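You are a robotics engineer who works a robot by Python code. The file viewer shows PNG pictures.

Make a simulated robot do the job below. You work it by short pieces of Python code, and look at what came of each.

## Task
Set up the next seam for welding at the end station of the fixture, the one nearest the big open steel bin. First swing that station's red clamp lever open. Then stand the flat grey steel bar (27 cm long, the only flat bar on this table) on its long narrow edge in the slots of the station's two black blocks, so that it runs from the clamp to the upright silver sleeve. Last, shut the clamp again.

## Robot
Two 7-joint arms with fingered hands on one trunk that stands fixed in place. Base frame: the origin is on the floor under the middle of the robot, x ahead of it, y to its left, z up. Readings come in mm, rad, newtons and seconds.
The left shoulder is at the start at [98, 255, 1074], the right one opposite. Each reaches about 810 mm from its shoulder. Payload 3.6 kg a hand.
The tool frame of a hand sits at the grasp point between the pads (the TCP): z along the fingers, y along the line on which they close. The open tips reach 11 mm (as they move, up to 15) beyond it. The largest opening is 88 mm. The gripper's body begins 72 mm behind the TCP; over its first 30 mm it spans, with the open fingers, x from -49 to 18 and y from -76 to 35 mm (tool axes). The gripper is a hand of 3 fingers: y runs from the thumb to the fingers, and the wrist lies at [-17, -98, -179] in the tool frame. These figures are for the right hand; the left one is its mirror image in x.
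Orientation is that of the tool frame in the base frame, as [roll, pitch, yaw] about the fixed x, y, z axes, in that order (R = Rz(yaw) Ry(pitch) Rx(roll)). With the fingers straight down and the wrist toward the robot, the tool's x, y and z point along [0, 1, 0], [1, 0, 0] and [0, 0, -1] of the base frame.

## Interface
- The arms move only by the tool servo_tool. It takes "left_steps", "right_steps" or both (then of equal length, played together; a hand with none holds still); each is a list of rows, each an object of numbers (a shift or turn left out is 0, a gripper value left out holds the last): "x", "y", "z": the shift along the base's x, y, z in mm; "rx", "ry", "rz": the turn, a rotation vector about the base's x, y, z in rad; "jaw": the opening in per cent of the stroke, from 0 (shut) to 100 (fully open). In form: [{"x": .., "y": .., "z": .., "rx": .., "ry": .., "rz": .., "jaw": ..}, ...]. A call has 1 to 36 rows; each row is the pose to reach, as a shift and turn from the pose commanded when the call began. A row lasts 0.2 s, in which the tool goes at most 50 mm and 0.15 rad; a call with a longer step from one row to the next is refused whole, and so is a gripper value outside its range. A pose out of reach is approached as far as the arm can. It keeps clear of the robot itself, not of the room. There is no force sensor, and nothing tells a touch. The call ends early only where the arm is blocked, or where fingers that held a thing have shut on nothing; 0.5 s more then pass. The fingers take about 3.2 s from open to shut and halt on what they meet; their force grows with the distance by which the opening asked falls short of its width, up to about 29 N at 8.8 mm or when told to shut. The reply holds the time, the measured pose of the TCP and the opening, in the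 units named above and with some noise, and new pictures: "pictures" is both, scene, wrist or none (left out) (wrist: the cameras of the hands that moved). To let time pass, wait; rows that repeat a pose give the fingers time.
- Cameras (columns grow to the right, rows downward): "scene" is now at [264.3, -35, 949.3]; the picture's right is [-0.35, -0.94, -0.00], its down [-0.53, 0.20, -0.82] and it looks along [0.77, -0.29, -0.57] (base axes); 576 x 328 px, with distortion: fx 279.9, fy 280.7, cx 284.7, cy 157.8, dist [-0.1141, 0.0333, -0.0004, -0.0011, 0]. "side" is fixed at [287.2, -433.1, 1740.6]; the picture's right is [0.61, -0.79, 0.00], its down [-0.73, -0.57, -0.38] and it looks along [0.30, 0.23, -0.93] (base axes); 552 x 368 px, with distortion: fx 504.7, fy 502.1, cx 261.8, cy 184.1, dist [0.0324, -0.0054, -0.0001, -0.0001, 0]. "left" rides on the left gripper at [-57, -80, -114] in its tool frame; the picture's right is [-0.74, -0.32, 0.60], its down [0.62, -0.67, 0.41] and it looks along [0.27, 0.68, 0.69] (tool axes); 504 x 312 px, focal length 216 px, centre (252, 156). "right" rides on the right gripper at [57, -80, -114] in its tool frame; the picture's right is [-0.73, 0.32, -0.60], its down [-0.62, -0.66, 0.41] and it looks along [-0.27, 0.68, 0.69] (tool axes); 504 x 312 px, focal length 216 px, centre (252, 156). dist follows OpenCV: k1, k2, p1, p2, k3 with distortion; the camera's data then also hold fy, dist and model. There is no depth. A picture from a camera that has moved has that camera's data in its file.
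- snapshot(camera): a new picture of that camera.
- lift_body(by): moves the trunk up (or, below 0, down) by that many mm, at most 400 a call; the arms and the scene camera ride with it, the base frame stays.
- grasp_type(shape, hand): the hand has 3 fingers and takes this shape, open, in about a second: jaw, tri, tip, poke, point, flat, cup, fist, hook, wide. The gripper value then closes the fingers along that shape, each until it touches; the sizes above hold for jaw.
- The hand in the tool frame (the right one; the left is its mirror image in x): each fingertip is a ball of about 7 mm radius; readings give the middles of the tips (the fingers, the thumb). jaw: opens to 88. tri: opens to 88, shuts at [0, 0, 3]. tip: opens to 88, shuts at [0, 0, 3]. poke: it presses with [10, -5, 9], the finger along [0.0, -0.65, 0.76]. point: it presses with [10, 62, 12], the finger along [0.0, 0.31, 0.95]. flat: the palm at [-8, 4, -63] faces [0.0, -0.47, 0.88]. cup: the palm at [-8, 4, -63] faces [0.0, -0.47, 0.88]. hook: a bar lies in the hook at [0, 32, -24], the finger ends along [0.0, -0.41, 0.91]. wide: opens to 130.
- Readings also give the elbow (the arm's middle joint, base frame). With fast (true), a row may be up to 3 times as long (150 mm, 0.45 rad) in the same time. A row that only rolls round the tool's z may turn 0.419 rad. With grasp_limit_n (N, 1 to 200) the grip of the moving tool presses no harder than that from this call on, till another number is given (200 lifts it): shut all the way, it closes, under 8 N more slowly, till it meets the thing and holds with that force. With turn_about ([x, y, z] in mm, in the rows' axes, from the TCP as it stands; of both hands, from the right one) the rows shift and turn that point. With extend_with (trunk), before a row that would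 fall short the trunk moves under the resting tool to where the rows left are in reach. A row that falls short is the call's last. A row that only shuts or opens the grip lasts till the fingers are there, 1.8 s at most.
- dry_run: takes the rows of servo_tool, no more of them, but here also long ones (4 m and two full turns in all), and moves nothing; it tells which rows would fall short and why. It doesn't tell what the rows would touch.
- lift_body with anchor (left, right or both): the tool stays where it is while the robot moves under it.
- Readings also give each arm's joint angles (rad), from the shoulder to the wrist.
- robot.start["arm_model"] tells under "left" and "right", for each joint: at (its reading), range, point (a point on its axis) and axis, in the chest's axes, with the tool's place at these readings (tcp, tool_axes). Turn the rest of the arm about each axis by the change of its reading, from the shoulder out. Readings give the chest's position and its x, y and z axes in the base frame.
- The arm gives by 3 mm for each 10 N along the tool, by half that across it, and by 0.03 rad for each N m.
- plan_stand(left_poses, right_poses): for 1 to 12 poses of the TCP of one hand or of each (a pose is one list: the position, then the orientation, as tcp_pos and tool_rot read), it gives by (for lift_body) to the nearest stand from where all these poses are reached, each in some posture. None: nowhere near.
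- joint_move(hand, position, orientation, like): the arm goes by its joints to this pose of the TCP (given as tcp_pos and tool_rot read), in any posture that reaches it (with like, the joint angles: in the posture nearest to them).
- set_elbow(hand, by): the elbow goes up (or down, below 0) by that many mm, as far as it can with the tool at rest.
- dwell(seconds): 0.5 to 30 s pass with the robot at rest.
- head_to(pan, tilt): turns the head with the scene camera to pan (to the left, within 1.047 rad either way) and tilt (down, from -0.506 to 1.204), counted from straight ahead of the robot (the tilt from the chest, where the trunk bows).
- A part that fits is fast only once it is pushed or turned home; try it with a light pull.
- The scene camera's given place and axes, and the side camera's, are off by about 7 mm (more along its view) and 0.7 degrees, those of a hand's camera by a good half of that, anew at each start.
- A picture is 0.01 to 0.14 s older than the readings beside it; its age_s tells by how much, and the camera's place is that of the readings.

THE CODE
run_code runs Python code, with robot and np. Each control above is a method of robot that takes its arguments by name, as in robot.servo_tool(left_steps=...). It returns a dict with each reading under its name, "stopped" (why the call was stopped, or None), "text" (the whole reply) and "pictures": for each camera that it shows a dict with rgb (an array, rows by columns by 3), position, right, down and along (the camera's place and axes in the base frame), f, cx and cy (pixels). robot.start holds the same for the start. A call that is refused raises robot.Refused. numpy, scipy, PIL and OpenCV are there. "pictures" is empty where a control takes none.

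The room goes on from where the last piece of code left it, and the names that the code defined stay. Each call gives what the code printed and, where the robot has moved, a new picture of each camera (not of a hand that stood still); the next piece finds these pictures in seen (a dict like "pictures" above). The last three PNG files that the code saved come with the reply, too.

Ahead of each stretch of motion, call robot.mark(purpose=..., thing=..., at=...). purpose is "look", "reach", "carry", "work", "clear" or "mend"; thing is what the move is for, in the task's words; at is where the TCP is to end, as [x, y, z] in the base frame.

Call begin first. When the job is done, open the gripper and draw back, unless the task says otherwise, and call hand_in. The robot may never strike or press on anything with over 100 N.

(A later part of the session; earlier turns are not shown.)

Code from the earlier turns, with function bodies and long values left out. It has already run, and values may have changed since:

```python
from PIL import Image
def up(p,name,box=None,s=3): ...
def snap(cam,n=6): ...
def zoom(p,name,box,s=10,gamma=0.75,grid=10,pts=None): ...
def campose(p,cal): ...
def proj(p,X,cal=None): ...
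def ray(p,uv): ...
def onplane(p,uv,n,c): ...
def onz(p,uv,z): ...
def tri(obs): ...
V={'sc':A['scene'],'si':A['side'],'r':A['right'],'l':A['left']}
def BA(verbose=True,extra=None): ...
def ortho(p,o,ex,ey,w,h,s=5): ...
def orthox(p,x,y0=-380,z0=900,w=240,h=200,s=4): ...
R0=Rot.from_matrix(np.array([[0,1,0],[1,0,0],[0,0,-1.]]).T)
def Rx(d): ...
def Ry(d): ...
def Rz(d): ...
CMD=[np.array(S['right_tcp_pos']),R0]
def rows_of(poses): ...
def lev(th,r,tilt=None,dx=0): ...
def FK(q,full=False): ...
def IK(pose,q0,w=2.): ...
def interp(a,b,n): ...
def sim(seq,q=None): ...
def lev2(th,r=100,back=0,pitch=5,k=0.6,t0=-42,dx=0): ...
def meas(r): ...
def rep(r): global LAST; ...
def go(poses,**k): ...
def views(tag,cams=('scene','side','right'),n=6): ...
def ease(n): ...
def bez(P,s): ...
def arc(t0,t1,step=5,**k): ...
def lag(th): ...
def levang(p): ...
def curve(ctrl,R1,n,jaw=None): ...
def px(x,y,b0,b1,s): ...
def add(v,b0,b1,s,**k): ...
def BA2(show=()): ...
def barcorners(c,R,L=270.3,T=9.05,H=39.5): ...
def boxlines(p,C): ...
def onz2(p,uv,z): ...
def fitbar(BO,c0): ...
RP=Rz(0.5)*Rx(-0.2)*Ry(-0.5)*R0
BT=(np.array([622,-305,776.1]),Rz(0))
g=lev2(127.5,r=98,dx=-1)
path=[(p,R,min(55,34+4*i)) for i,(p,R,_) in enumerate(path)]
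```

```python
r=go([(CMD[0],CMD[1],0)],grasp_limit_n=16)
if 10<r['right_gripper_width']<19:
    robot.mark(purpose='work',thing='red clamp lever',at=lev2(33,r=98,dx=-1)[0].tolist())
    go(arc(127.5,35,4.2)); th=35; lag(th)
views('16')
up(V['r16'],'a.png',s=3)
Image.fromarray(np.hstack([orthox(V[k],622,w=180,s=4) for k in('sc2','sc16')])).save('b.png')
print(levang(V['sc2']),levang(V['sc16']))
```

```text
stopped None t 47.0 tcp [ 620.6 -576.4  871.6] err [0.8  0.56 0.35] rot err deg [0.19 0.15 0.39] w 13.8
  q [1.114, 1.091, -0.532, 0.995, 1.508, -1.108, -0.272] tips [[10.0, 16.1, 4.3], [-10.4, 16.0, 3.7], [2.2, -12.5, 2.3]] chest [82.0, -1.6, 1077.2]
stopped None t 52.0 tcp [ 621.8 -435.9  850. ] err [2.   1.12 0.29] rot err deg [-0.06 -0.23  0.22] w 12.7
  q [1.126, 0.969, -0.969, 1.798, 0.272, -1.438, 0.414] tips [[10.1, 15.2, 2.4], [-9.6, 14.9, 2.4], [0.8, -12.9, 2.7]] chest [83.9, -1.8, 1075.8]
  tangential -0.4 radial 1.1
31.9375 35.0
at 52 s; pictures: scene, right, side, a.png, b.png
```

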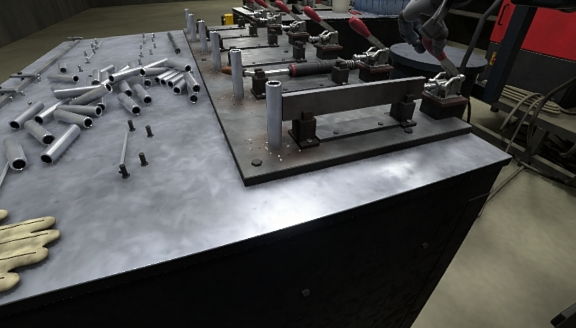

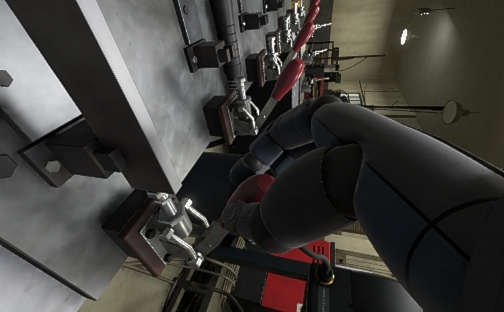

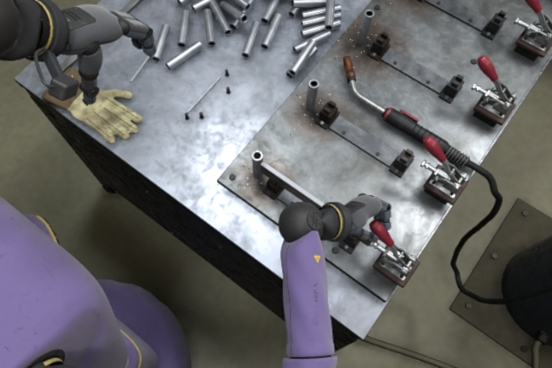

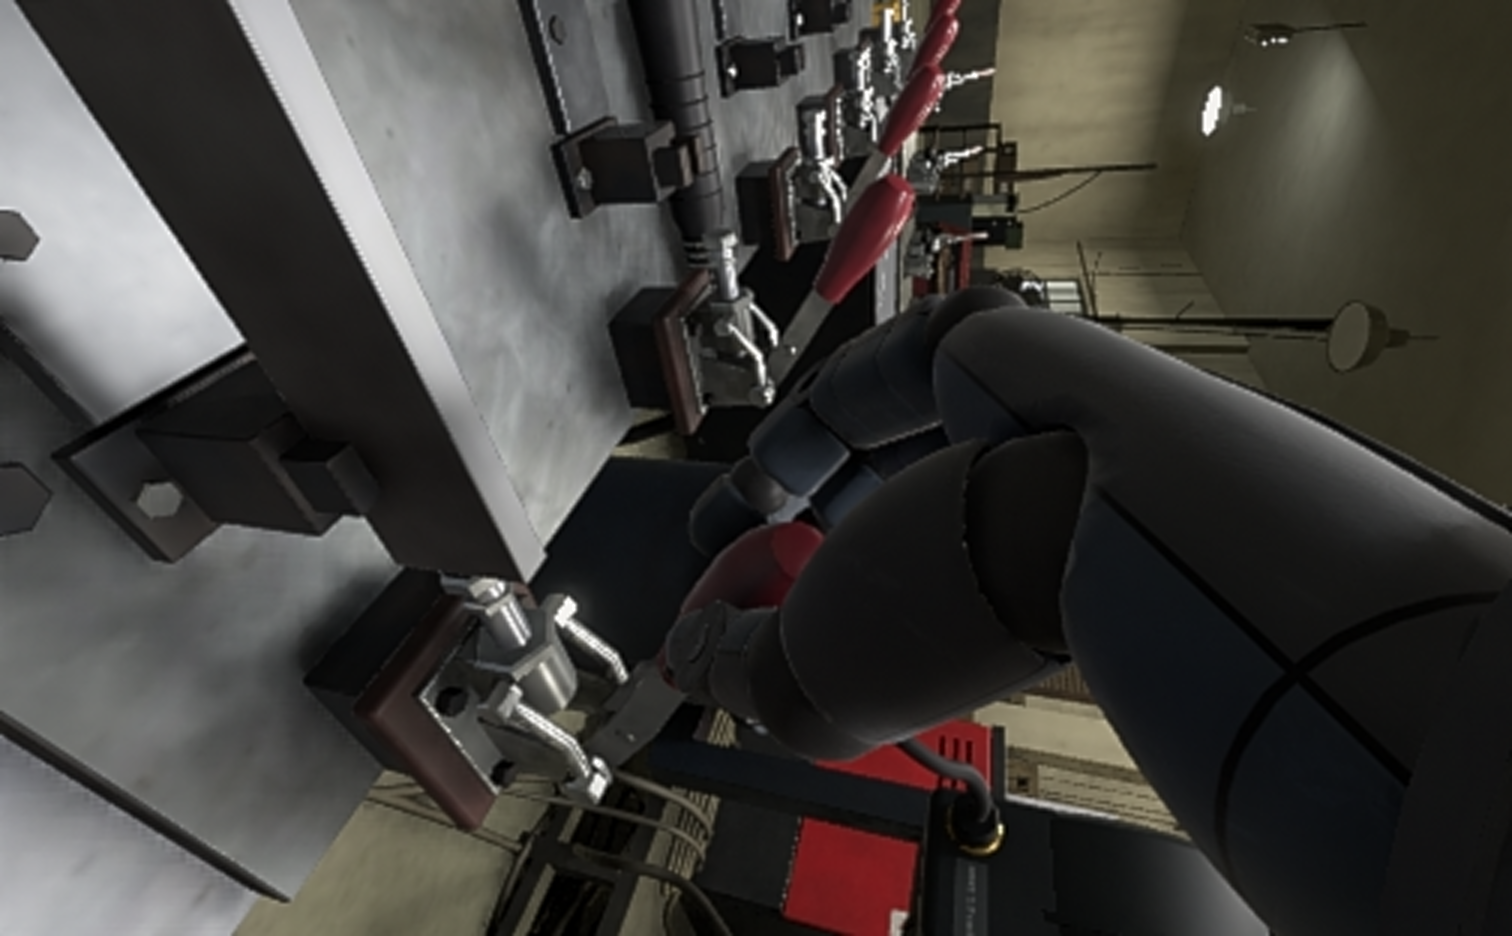

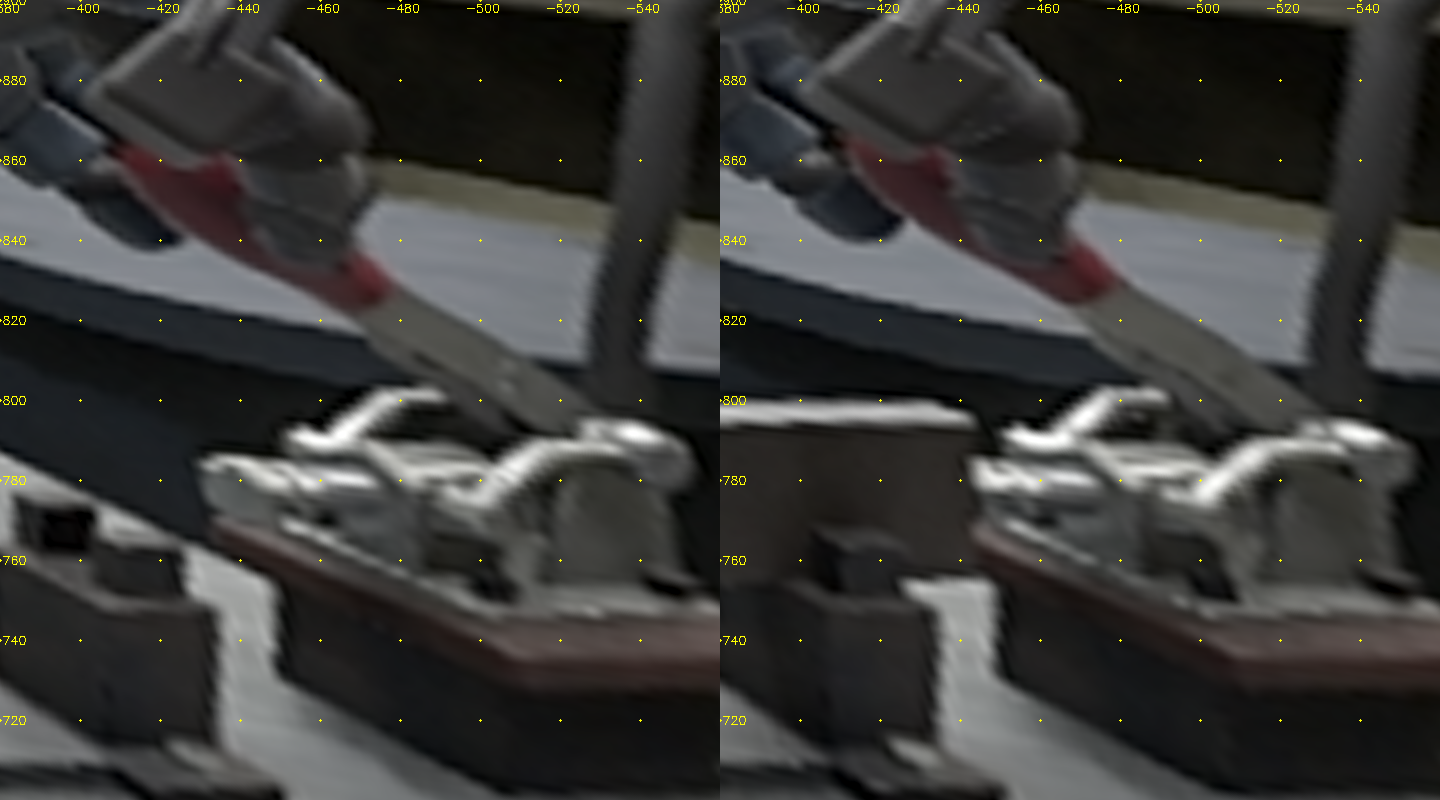

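```python
go(arc(35,31.5,1.8)); th=31.5; lag(th)
views('17')
Image.fromarray(np.hstack([orthox(V[k],622,w=180,s=4) for k in('sc2','sc17')])).save('b.png')
print(levang(V['sc2']),levang(V['sc17']))
```

```text
stopped None t 52.6 tcp [ 619.4 -435.   847.5] err [-0.4  -1.26  2.8 ] rot err deg [-0.02 -0.22 -0.01] w 12.7
  q [1.124, 0.953, -0.984, 1.792, 0.232, -1.456, 0.414] tips [[10.1, 15.2, 2.4], [-9.6, 14.9, 2.4], [0.8, -12.9, 2.7]] chest [83.5, -1.4, 1075.9]
  tangential 3.0 radial 0.4
31.9375 35.375
at 53 s; pictures: scene, right, side, b.png
```

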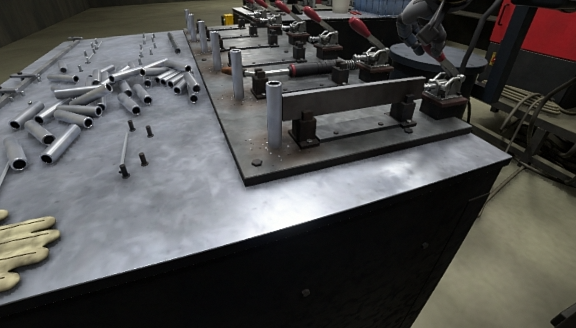

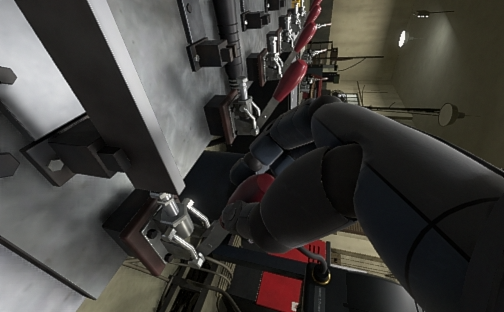

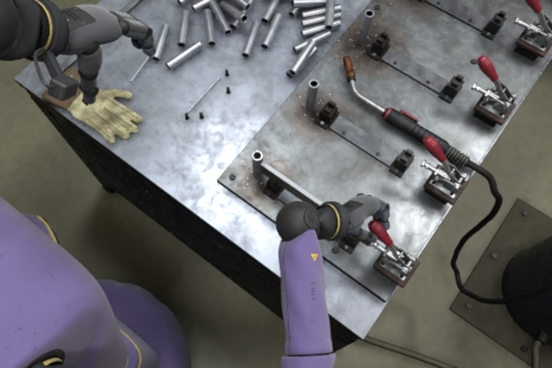

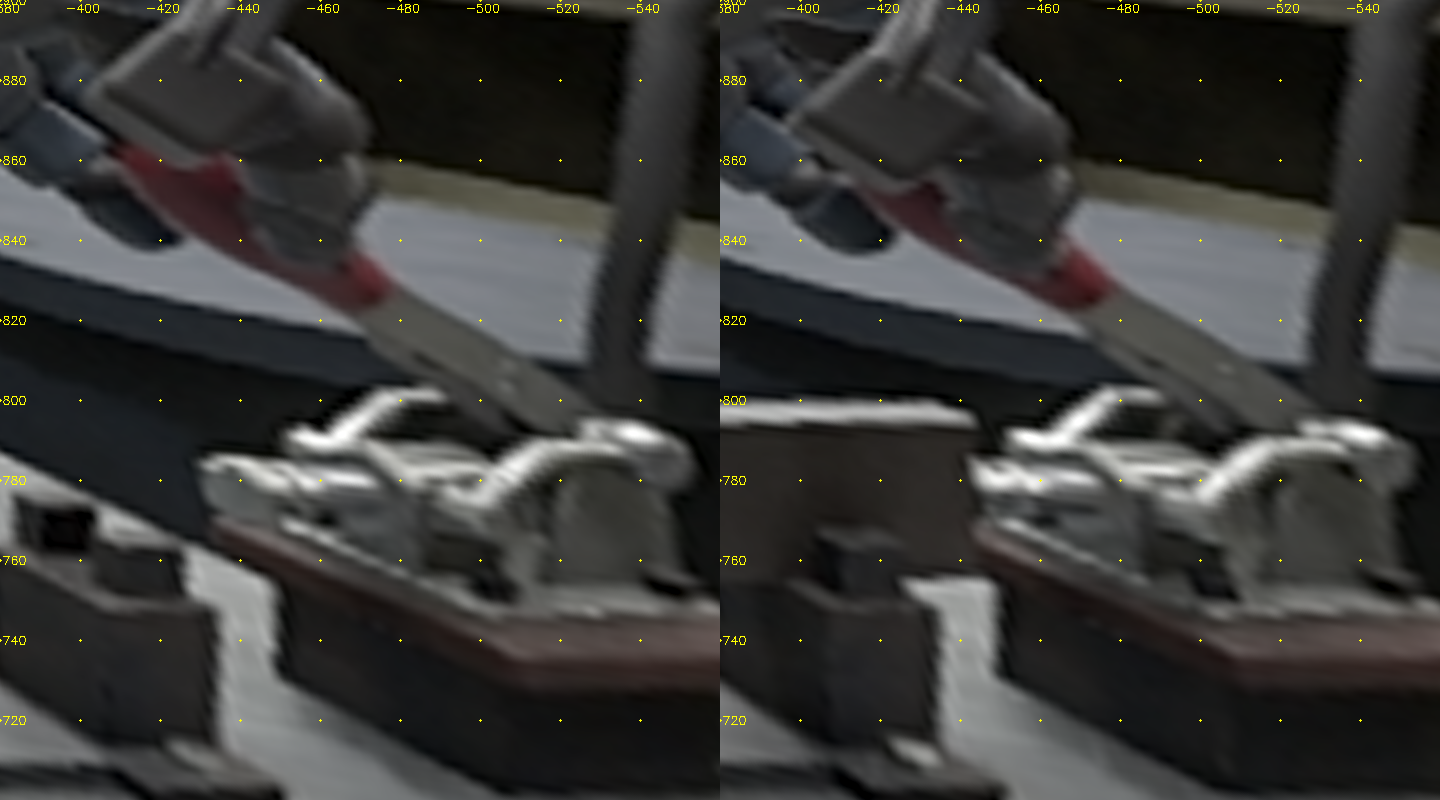

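```python
END=np.array([560,-385,990.])
robot.mark(purpose='clear',thing='red clamp lever',at=END.tolist())
r=go([(CMD[0],CMD[1],52)],grasp_limit_n=200)
if r['right_gripper_width']>38:
    path=curve([CMD[0]-70*CMD[1].as_matrix()[:,2],[610,-380,950],END],Rx(-30)*Ry(-5)*R0,11)
    go([(p,R,min(100,58+6*i)) for i,(p,R,_) in enumerate(path)])
views('18',('scene','side','right','left'))
print(levang(V['sc']),levang(V['sc1']),levang(V['sc18']))
zoom(V['sc18'],'a.png',(255,20,480,160),s=7)
up(np.hstack([V[k]['rgb'][205:300,340:430] for k in('si','si18')]),'b.png',s=8)
d=np.abs(V['si18']['rgb']-V['si']['rgb']); up(np.clip(d*3,0,255),'c.png',s=2)
```

```text
stopped None t 54.0 tcp [ 619.6 -434.2  844.3] err [-0.2  -0.46 -0.4 ] rot err deg [ 0.1   0.03 -0.07] w 46.0
  q [1.122, 0.951, -0.986, 1.792, 0.234, -1.457, 0.415] tips [[10.1, 29.6, 4.1], [-9.9, 29.9, 3.4], [0.2, -30.6, 2.9]] chest [83.6, -1.7, 1075.8]
stopped None t 56.7 tcp [ 558.5 -385.3  988.9] err [-1.5 -0.3 -1.1] rot err deg [-0.25  0.13 -0.01] w 83.0
  q [1.325, 0.993, -0.74, 2.073, 0.649, -1.824, 0.41] tips [[10.4, 50.9, 3.6], [-10.1, 51.4, 3.9], [0.2, -51.8, 1.2]] chest [83.5, -1.7, 1076.0]
36.125 36.1875 36.375
at 57 s; pictures: scene, right, side, a.png, b.png, c.png
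```

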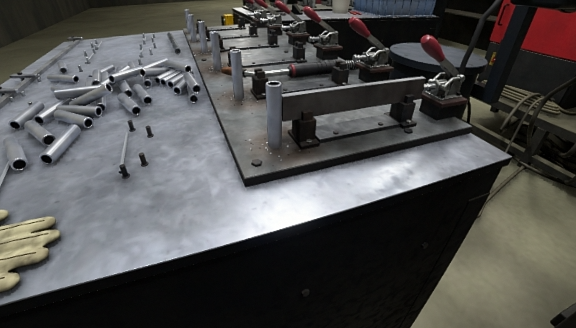

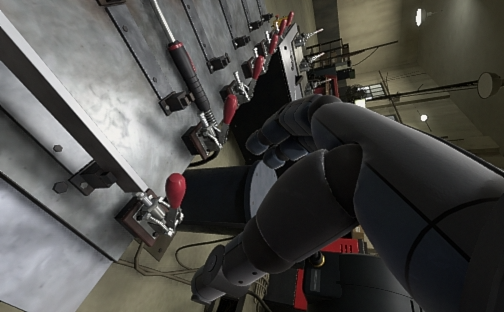

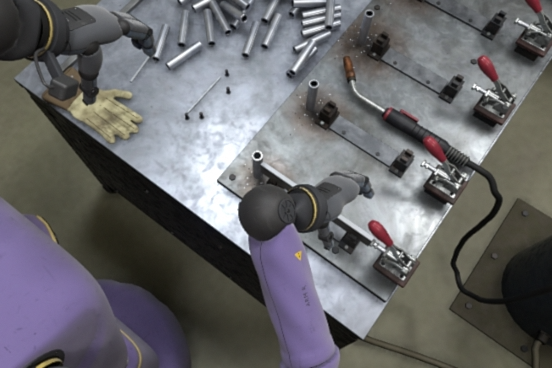

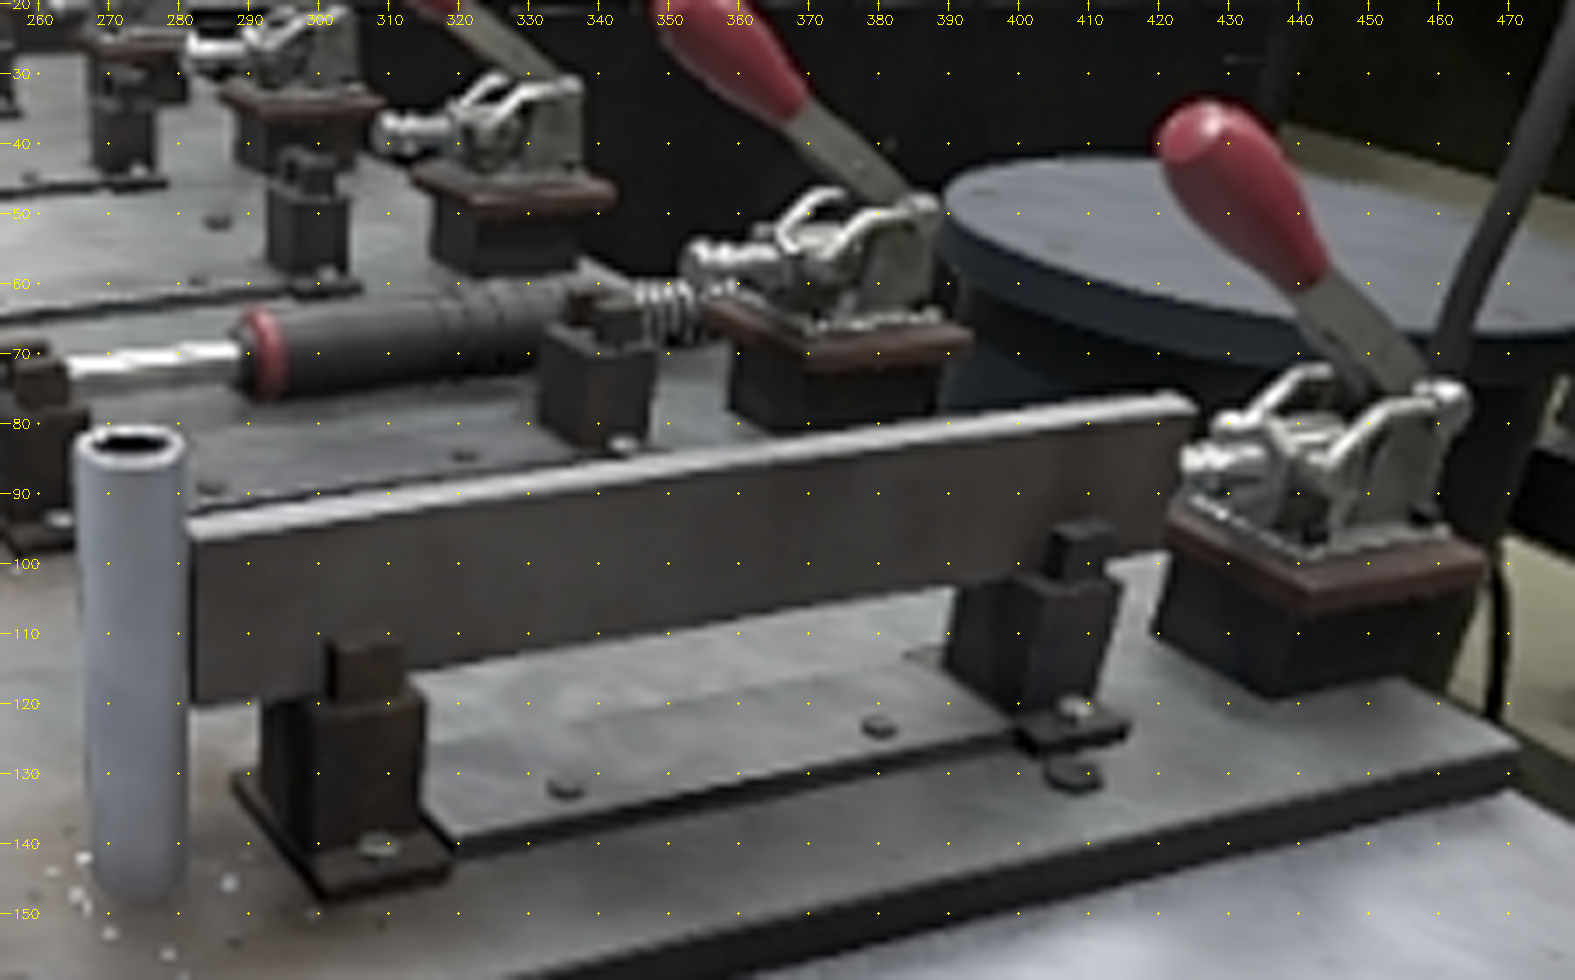

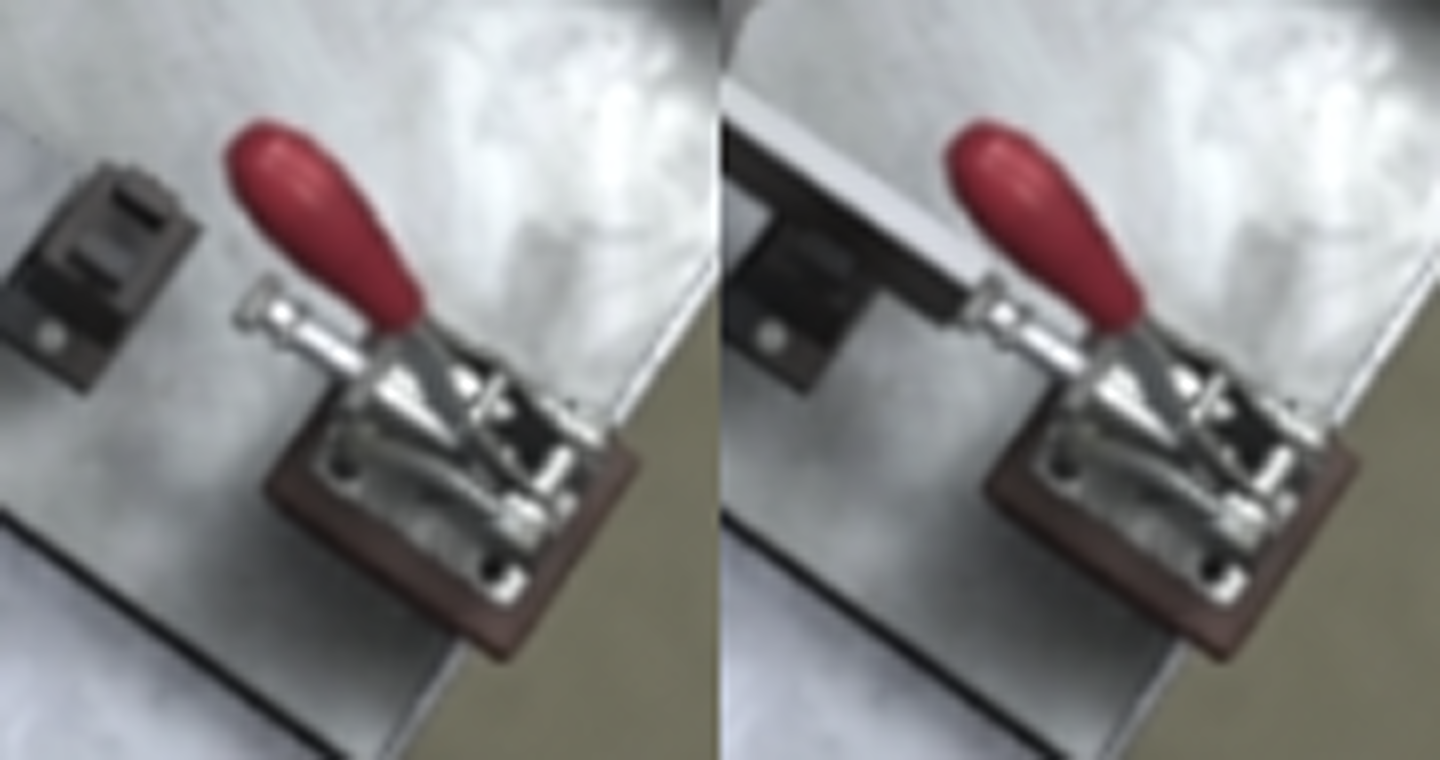

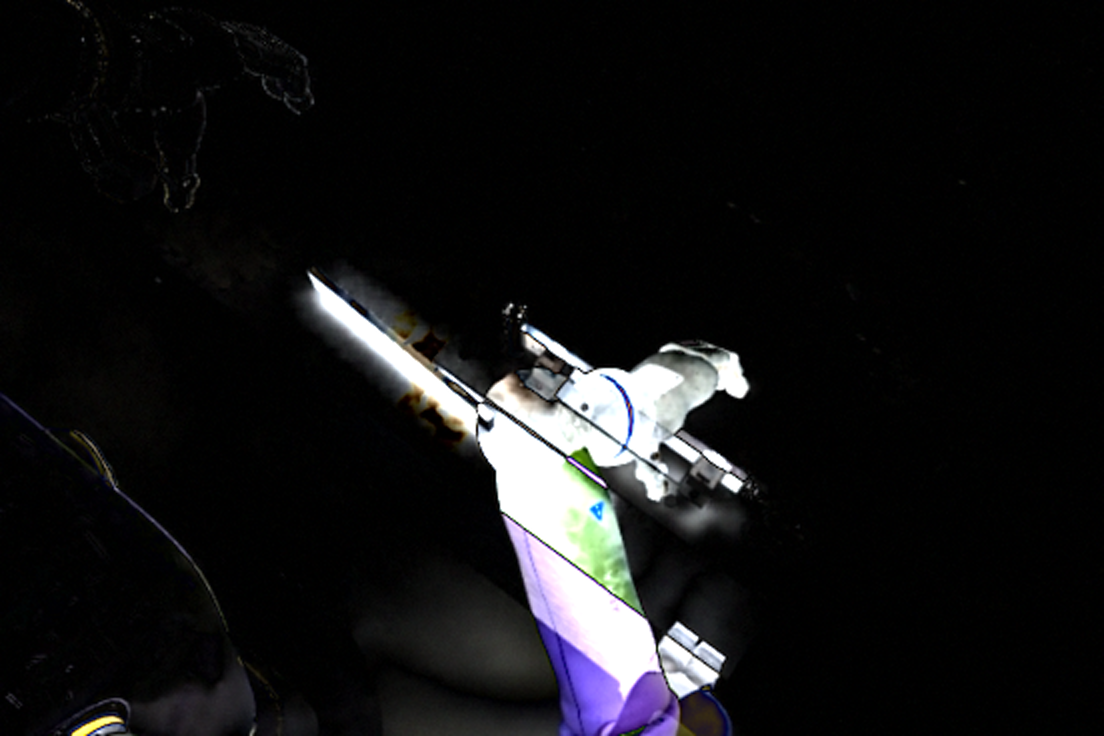

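Request:
hand_in()

```text
Handed in.
```

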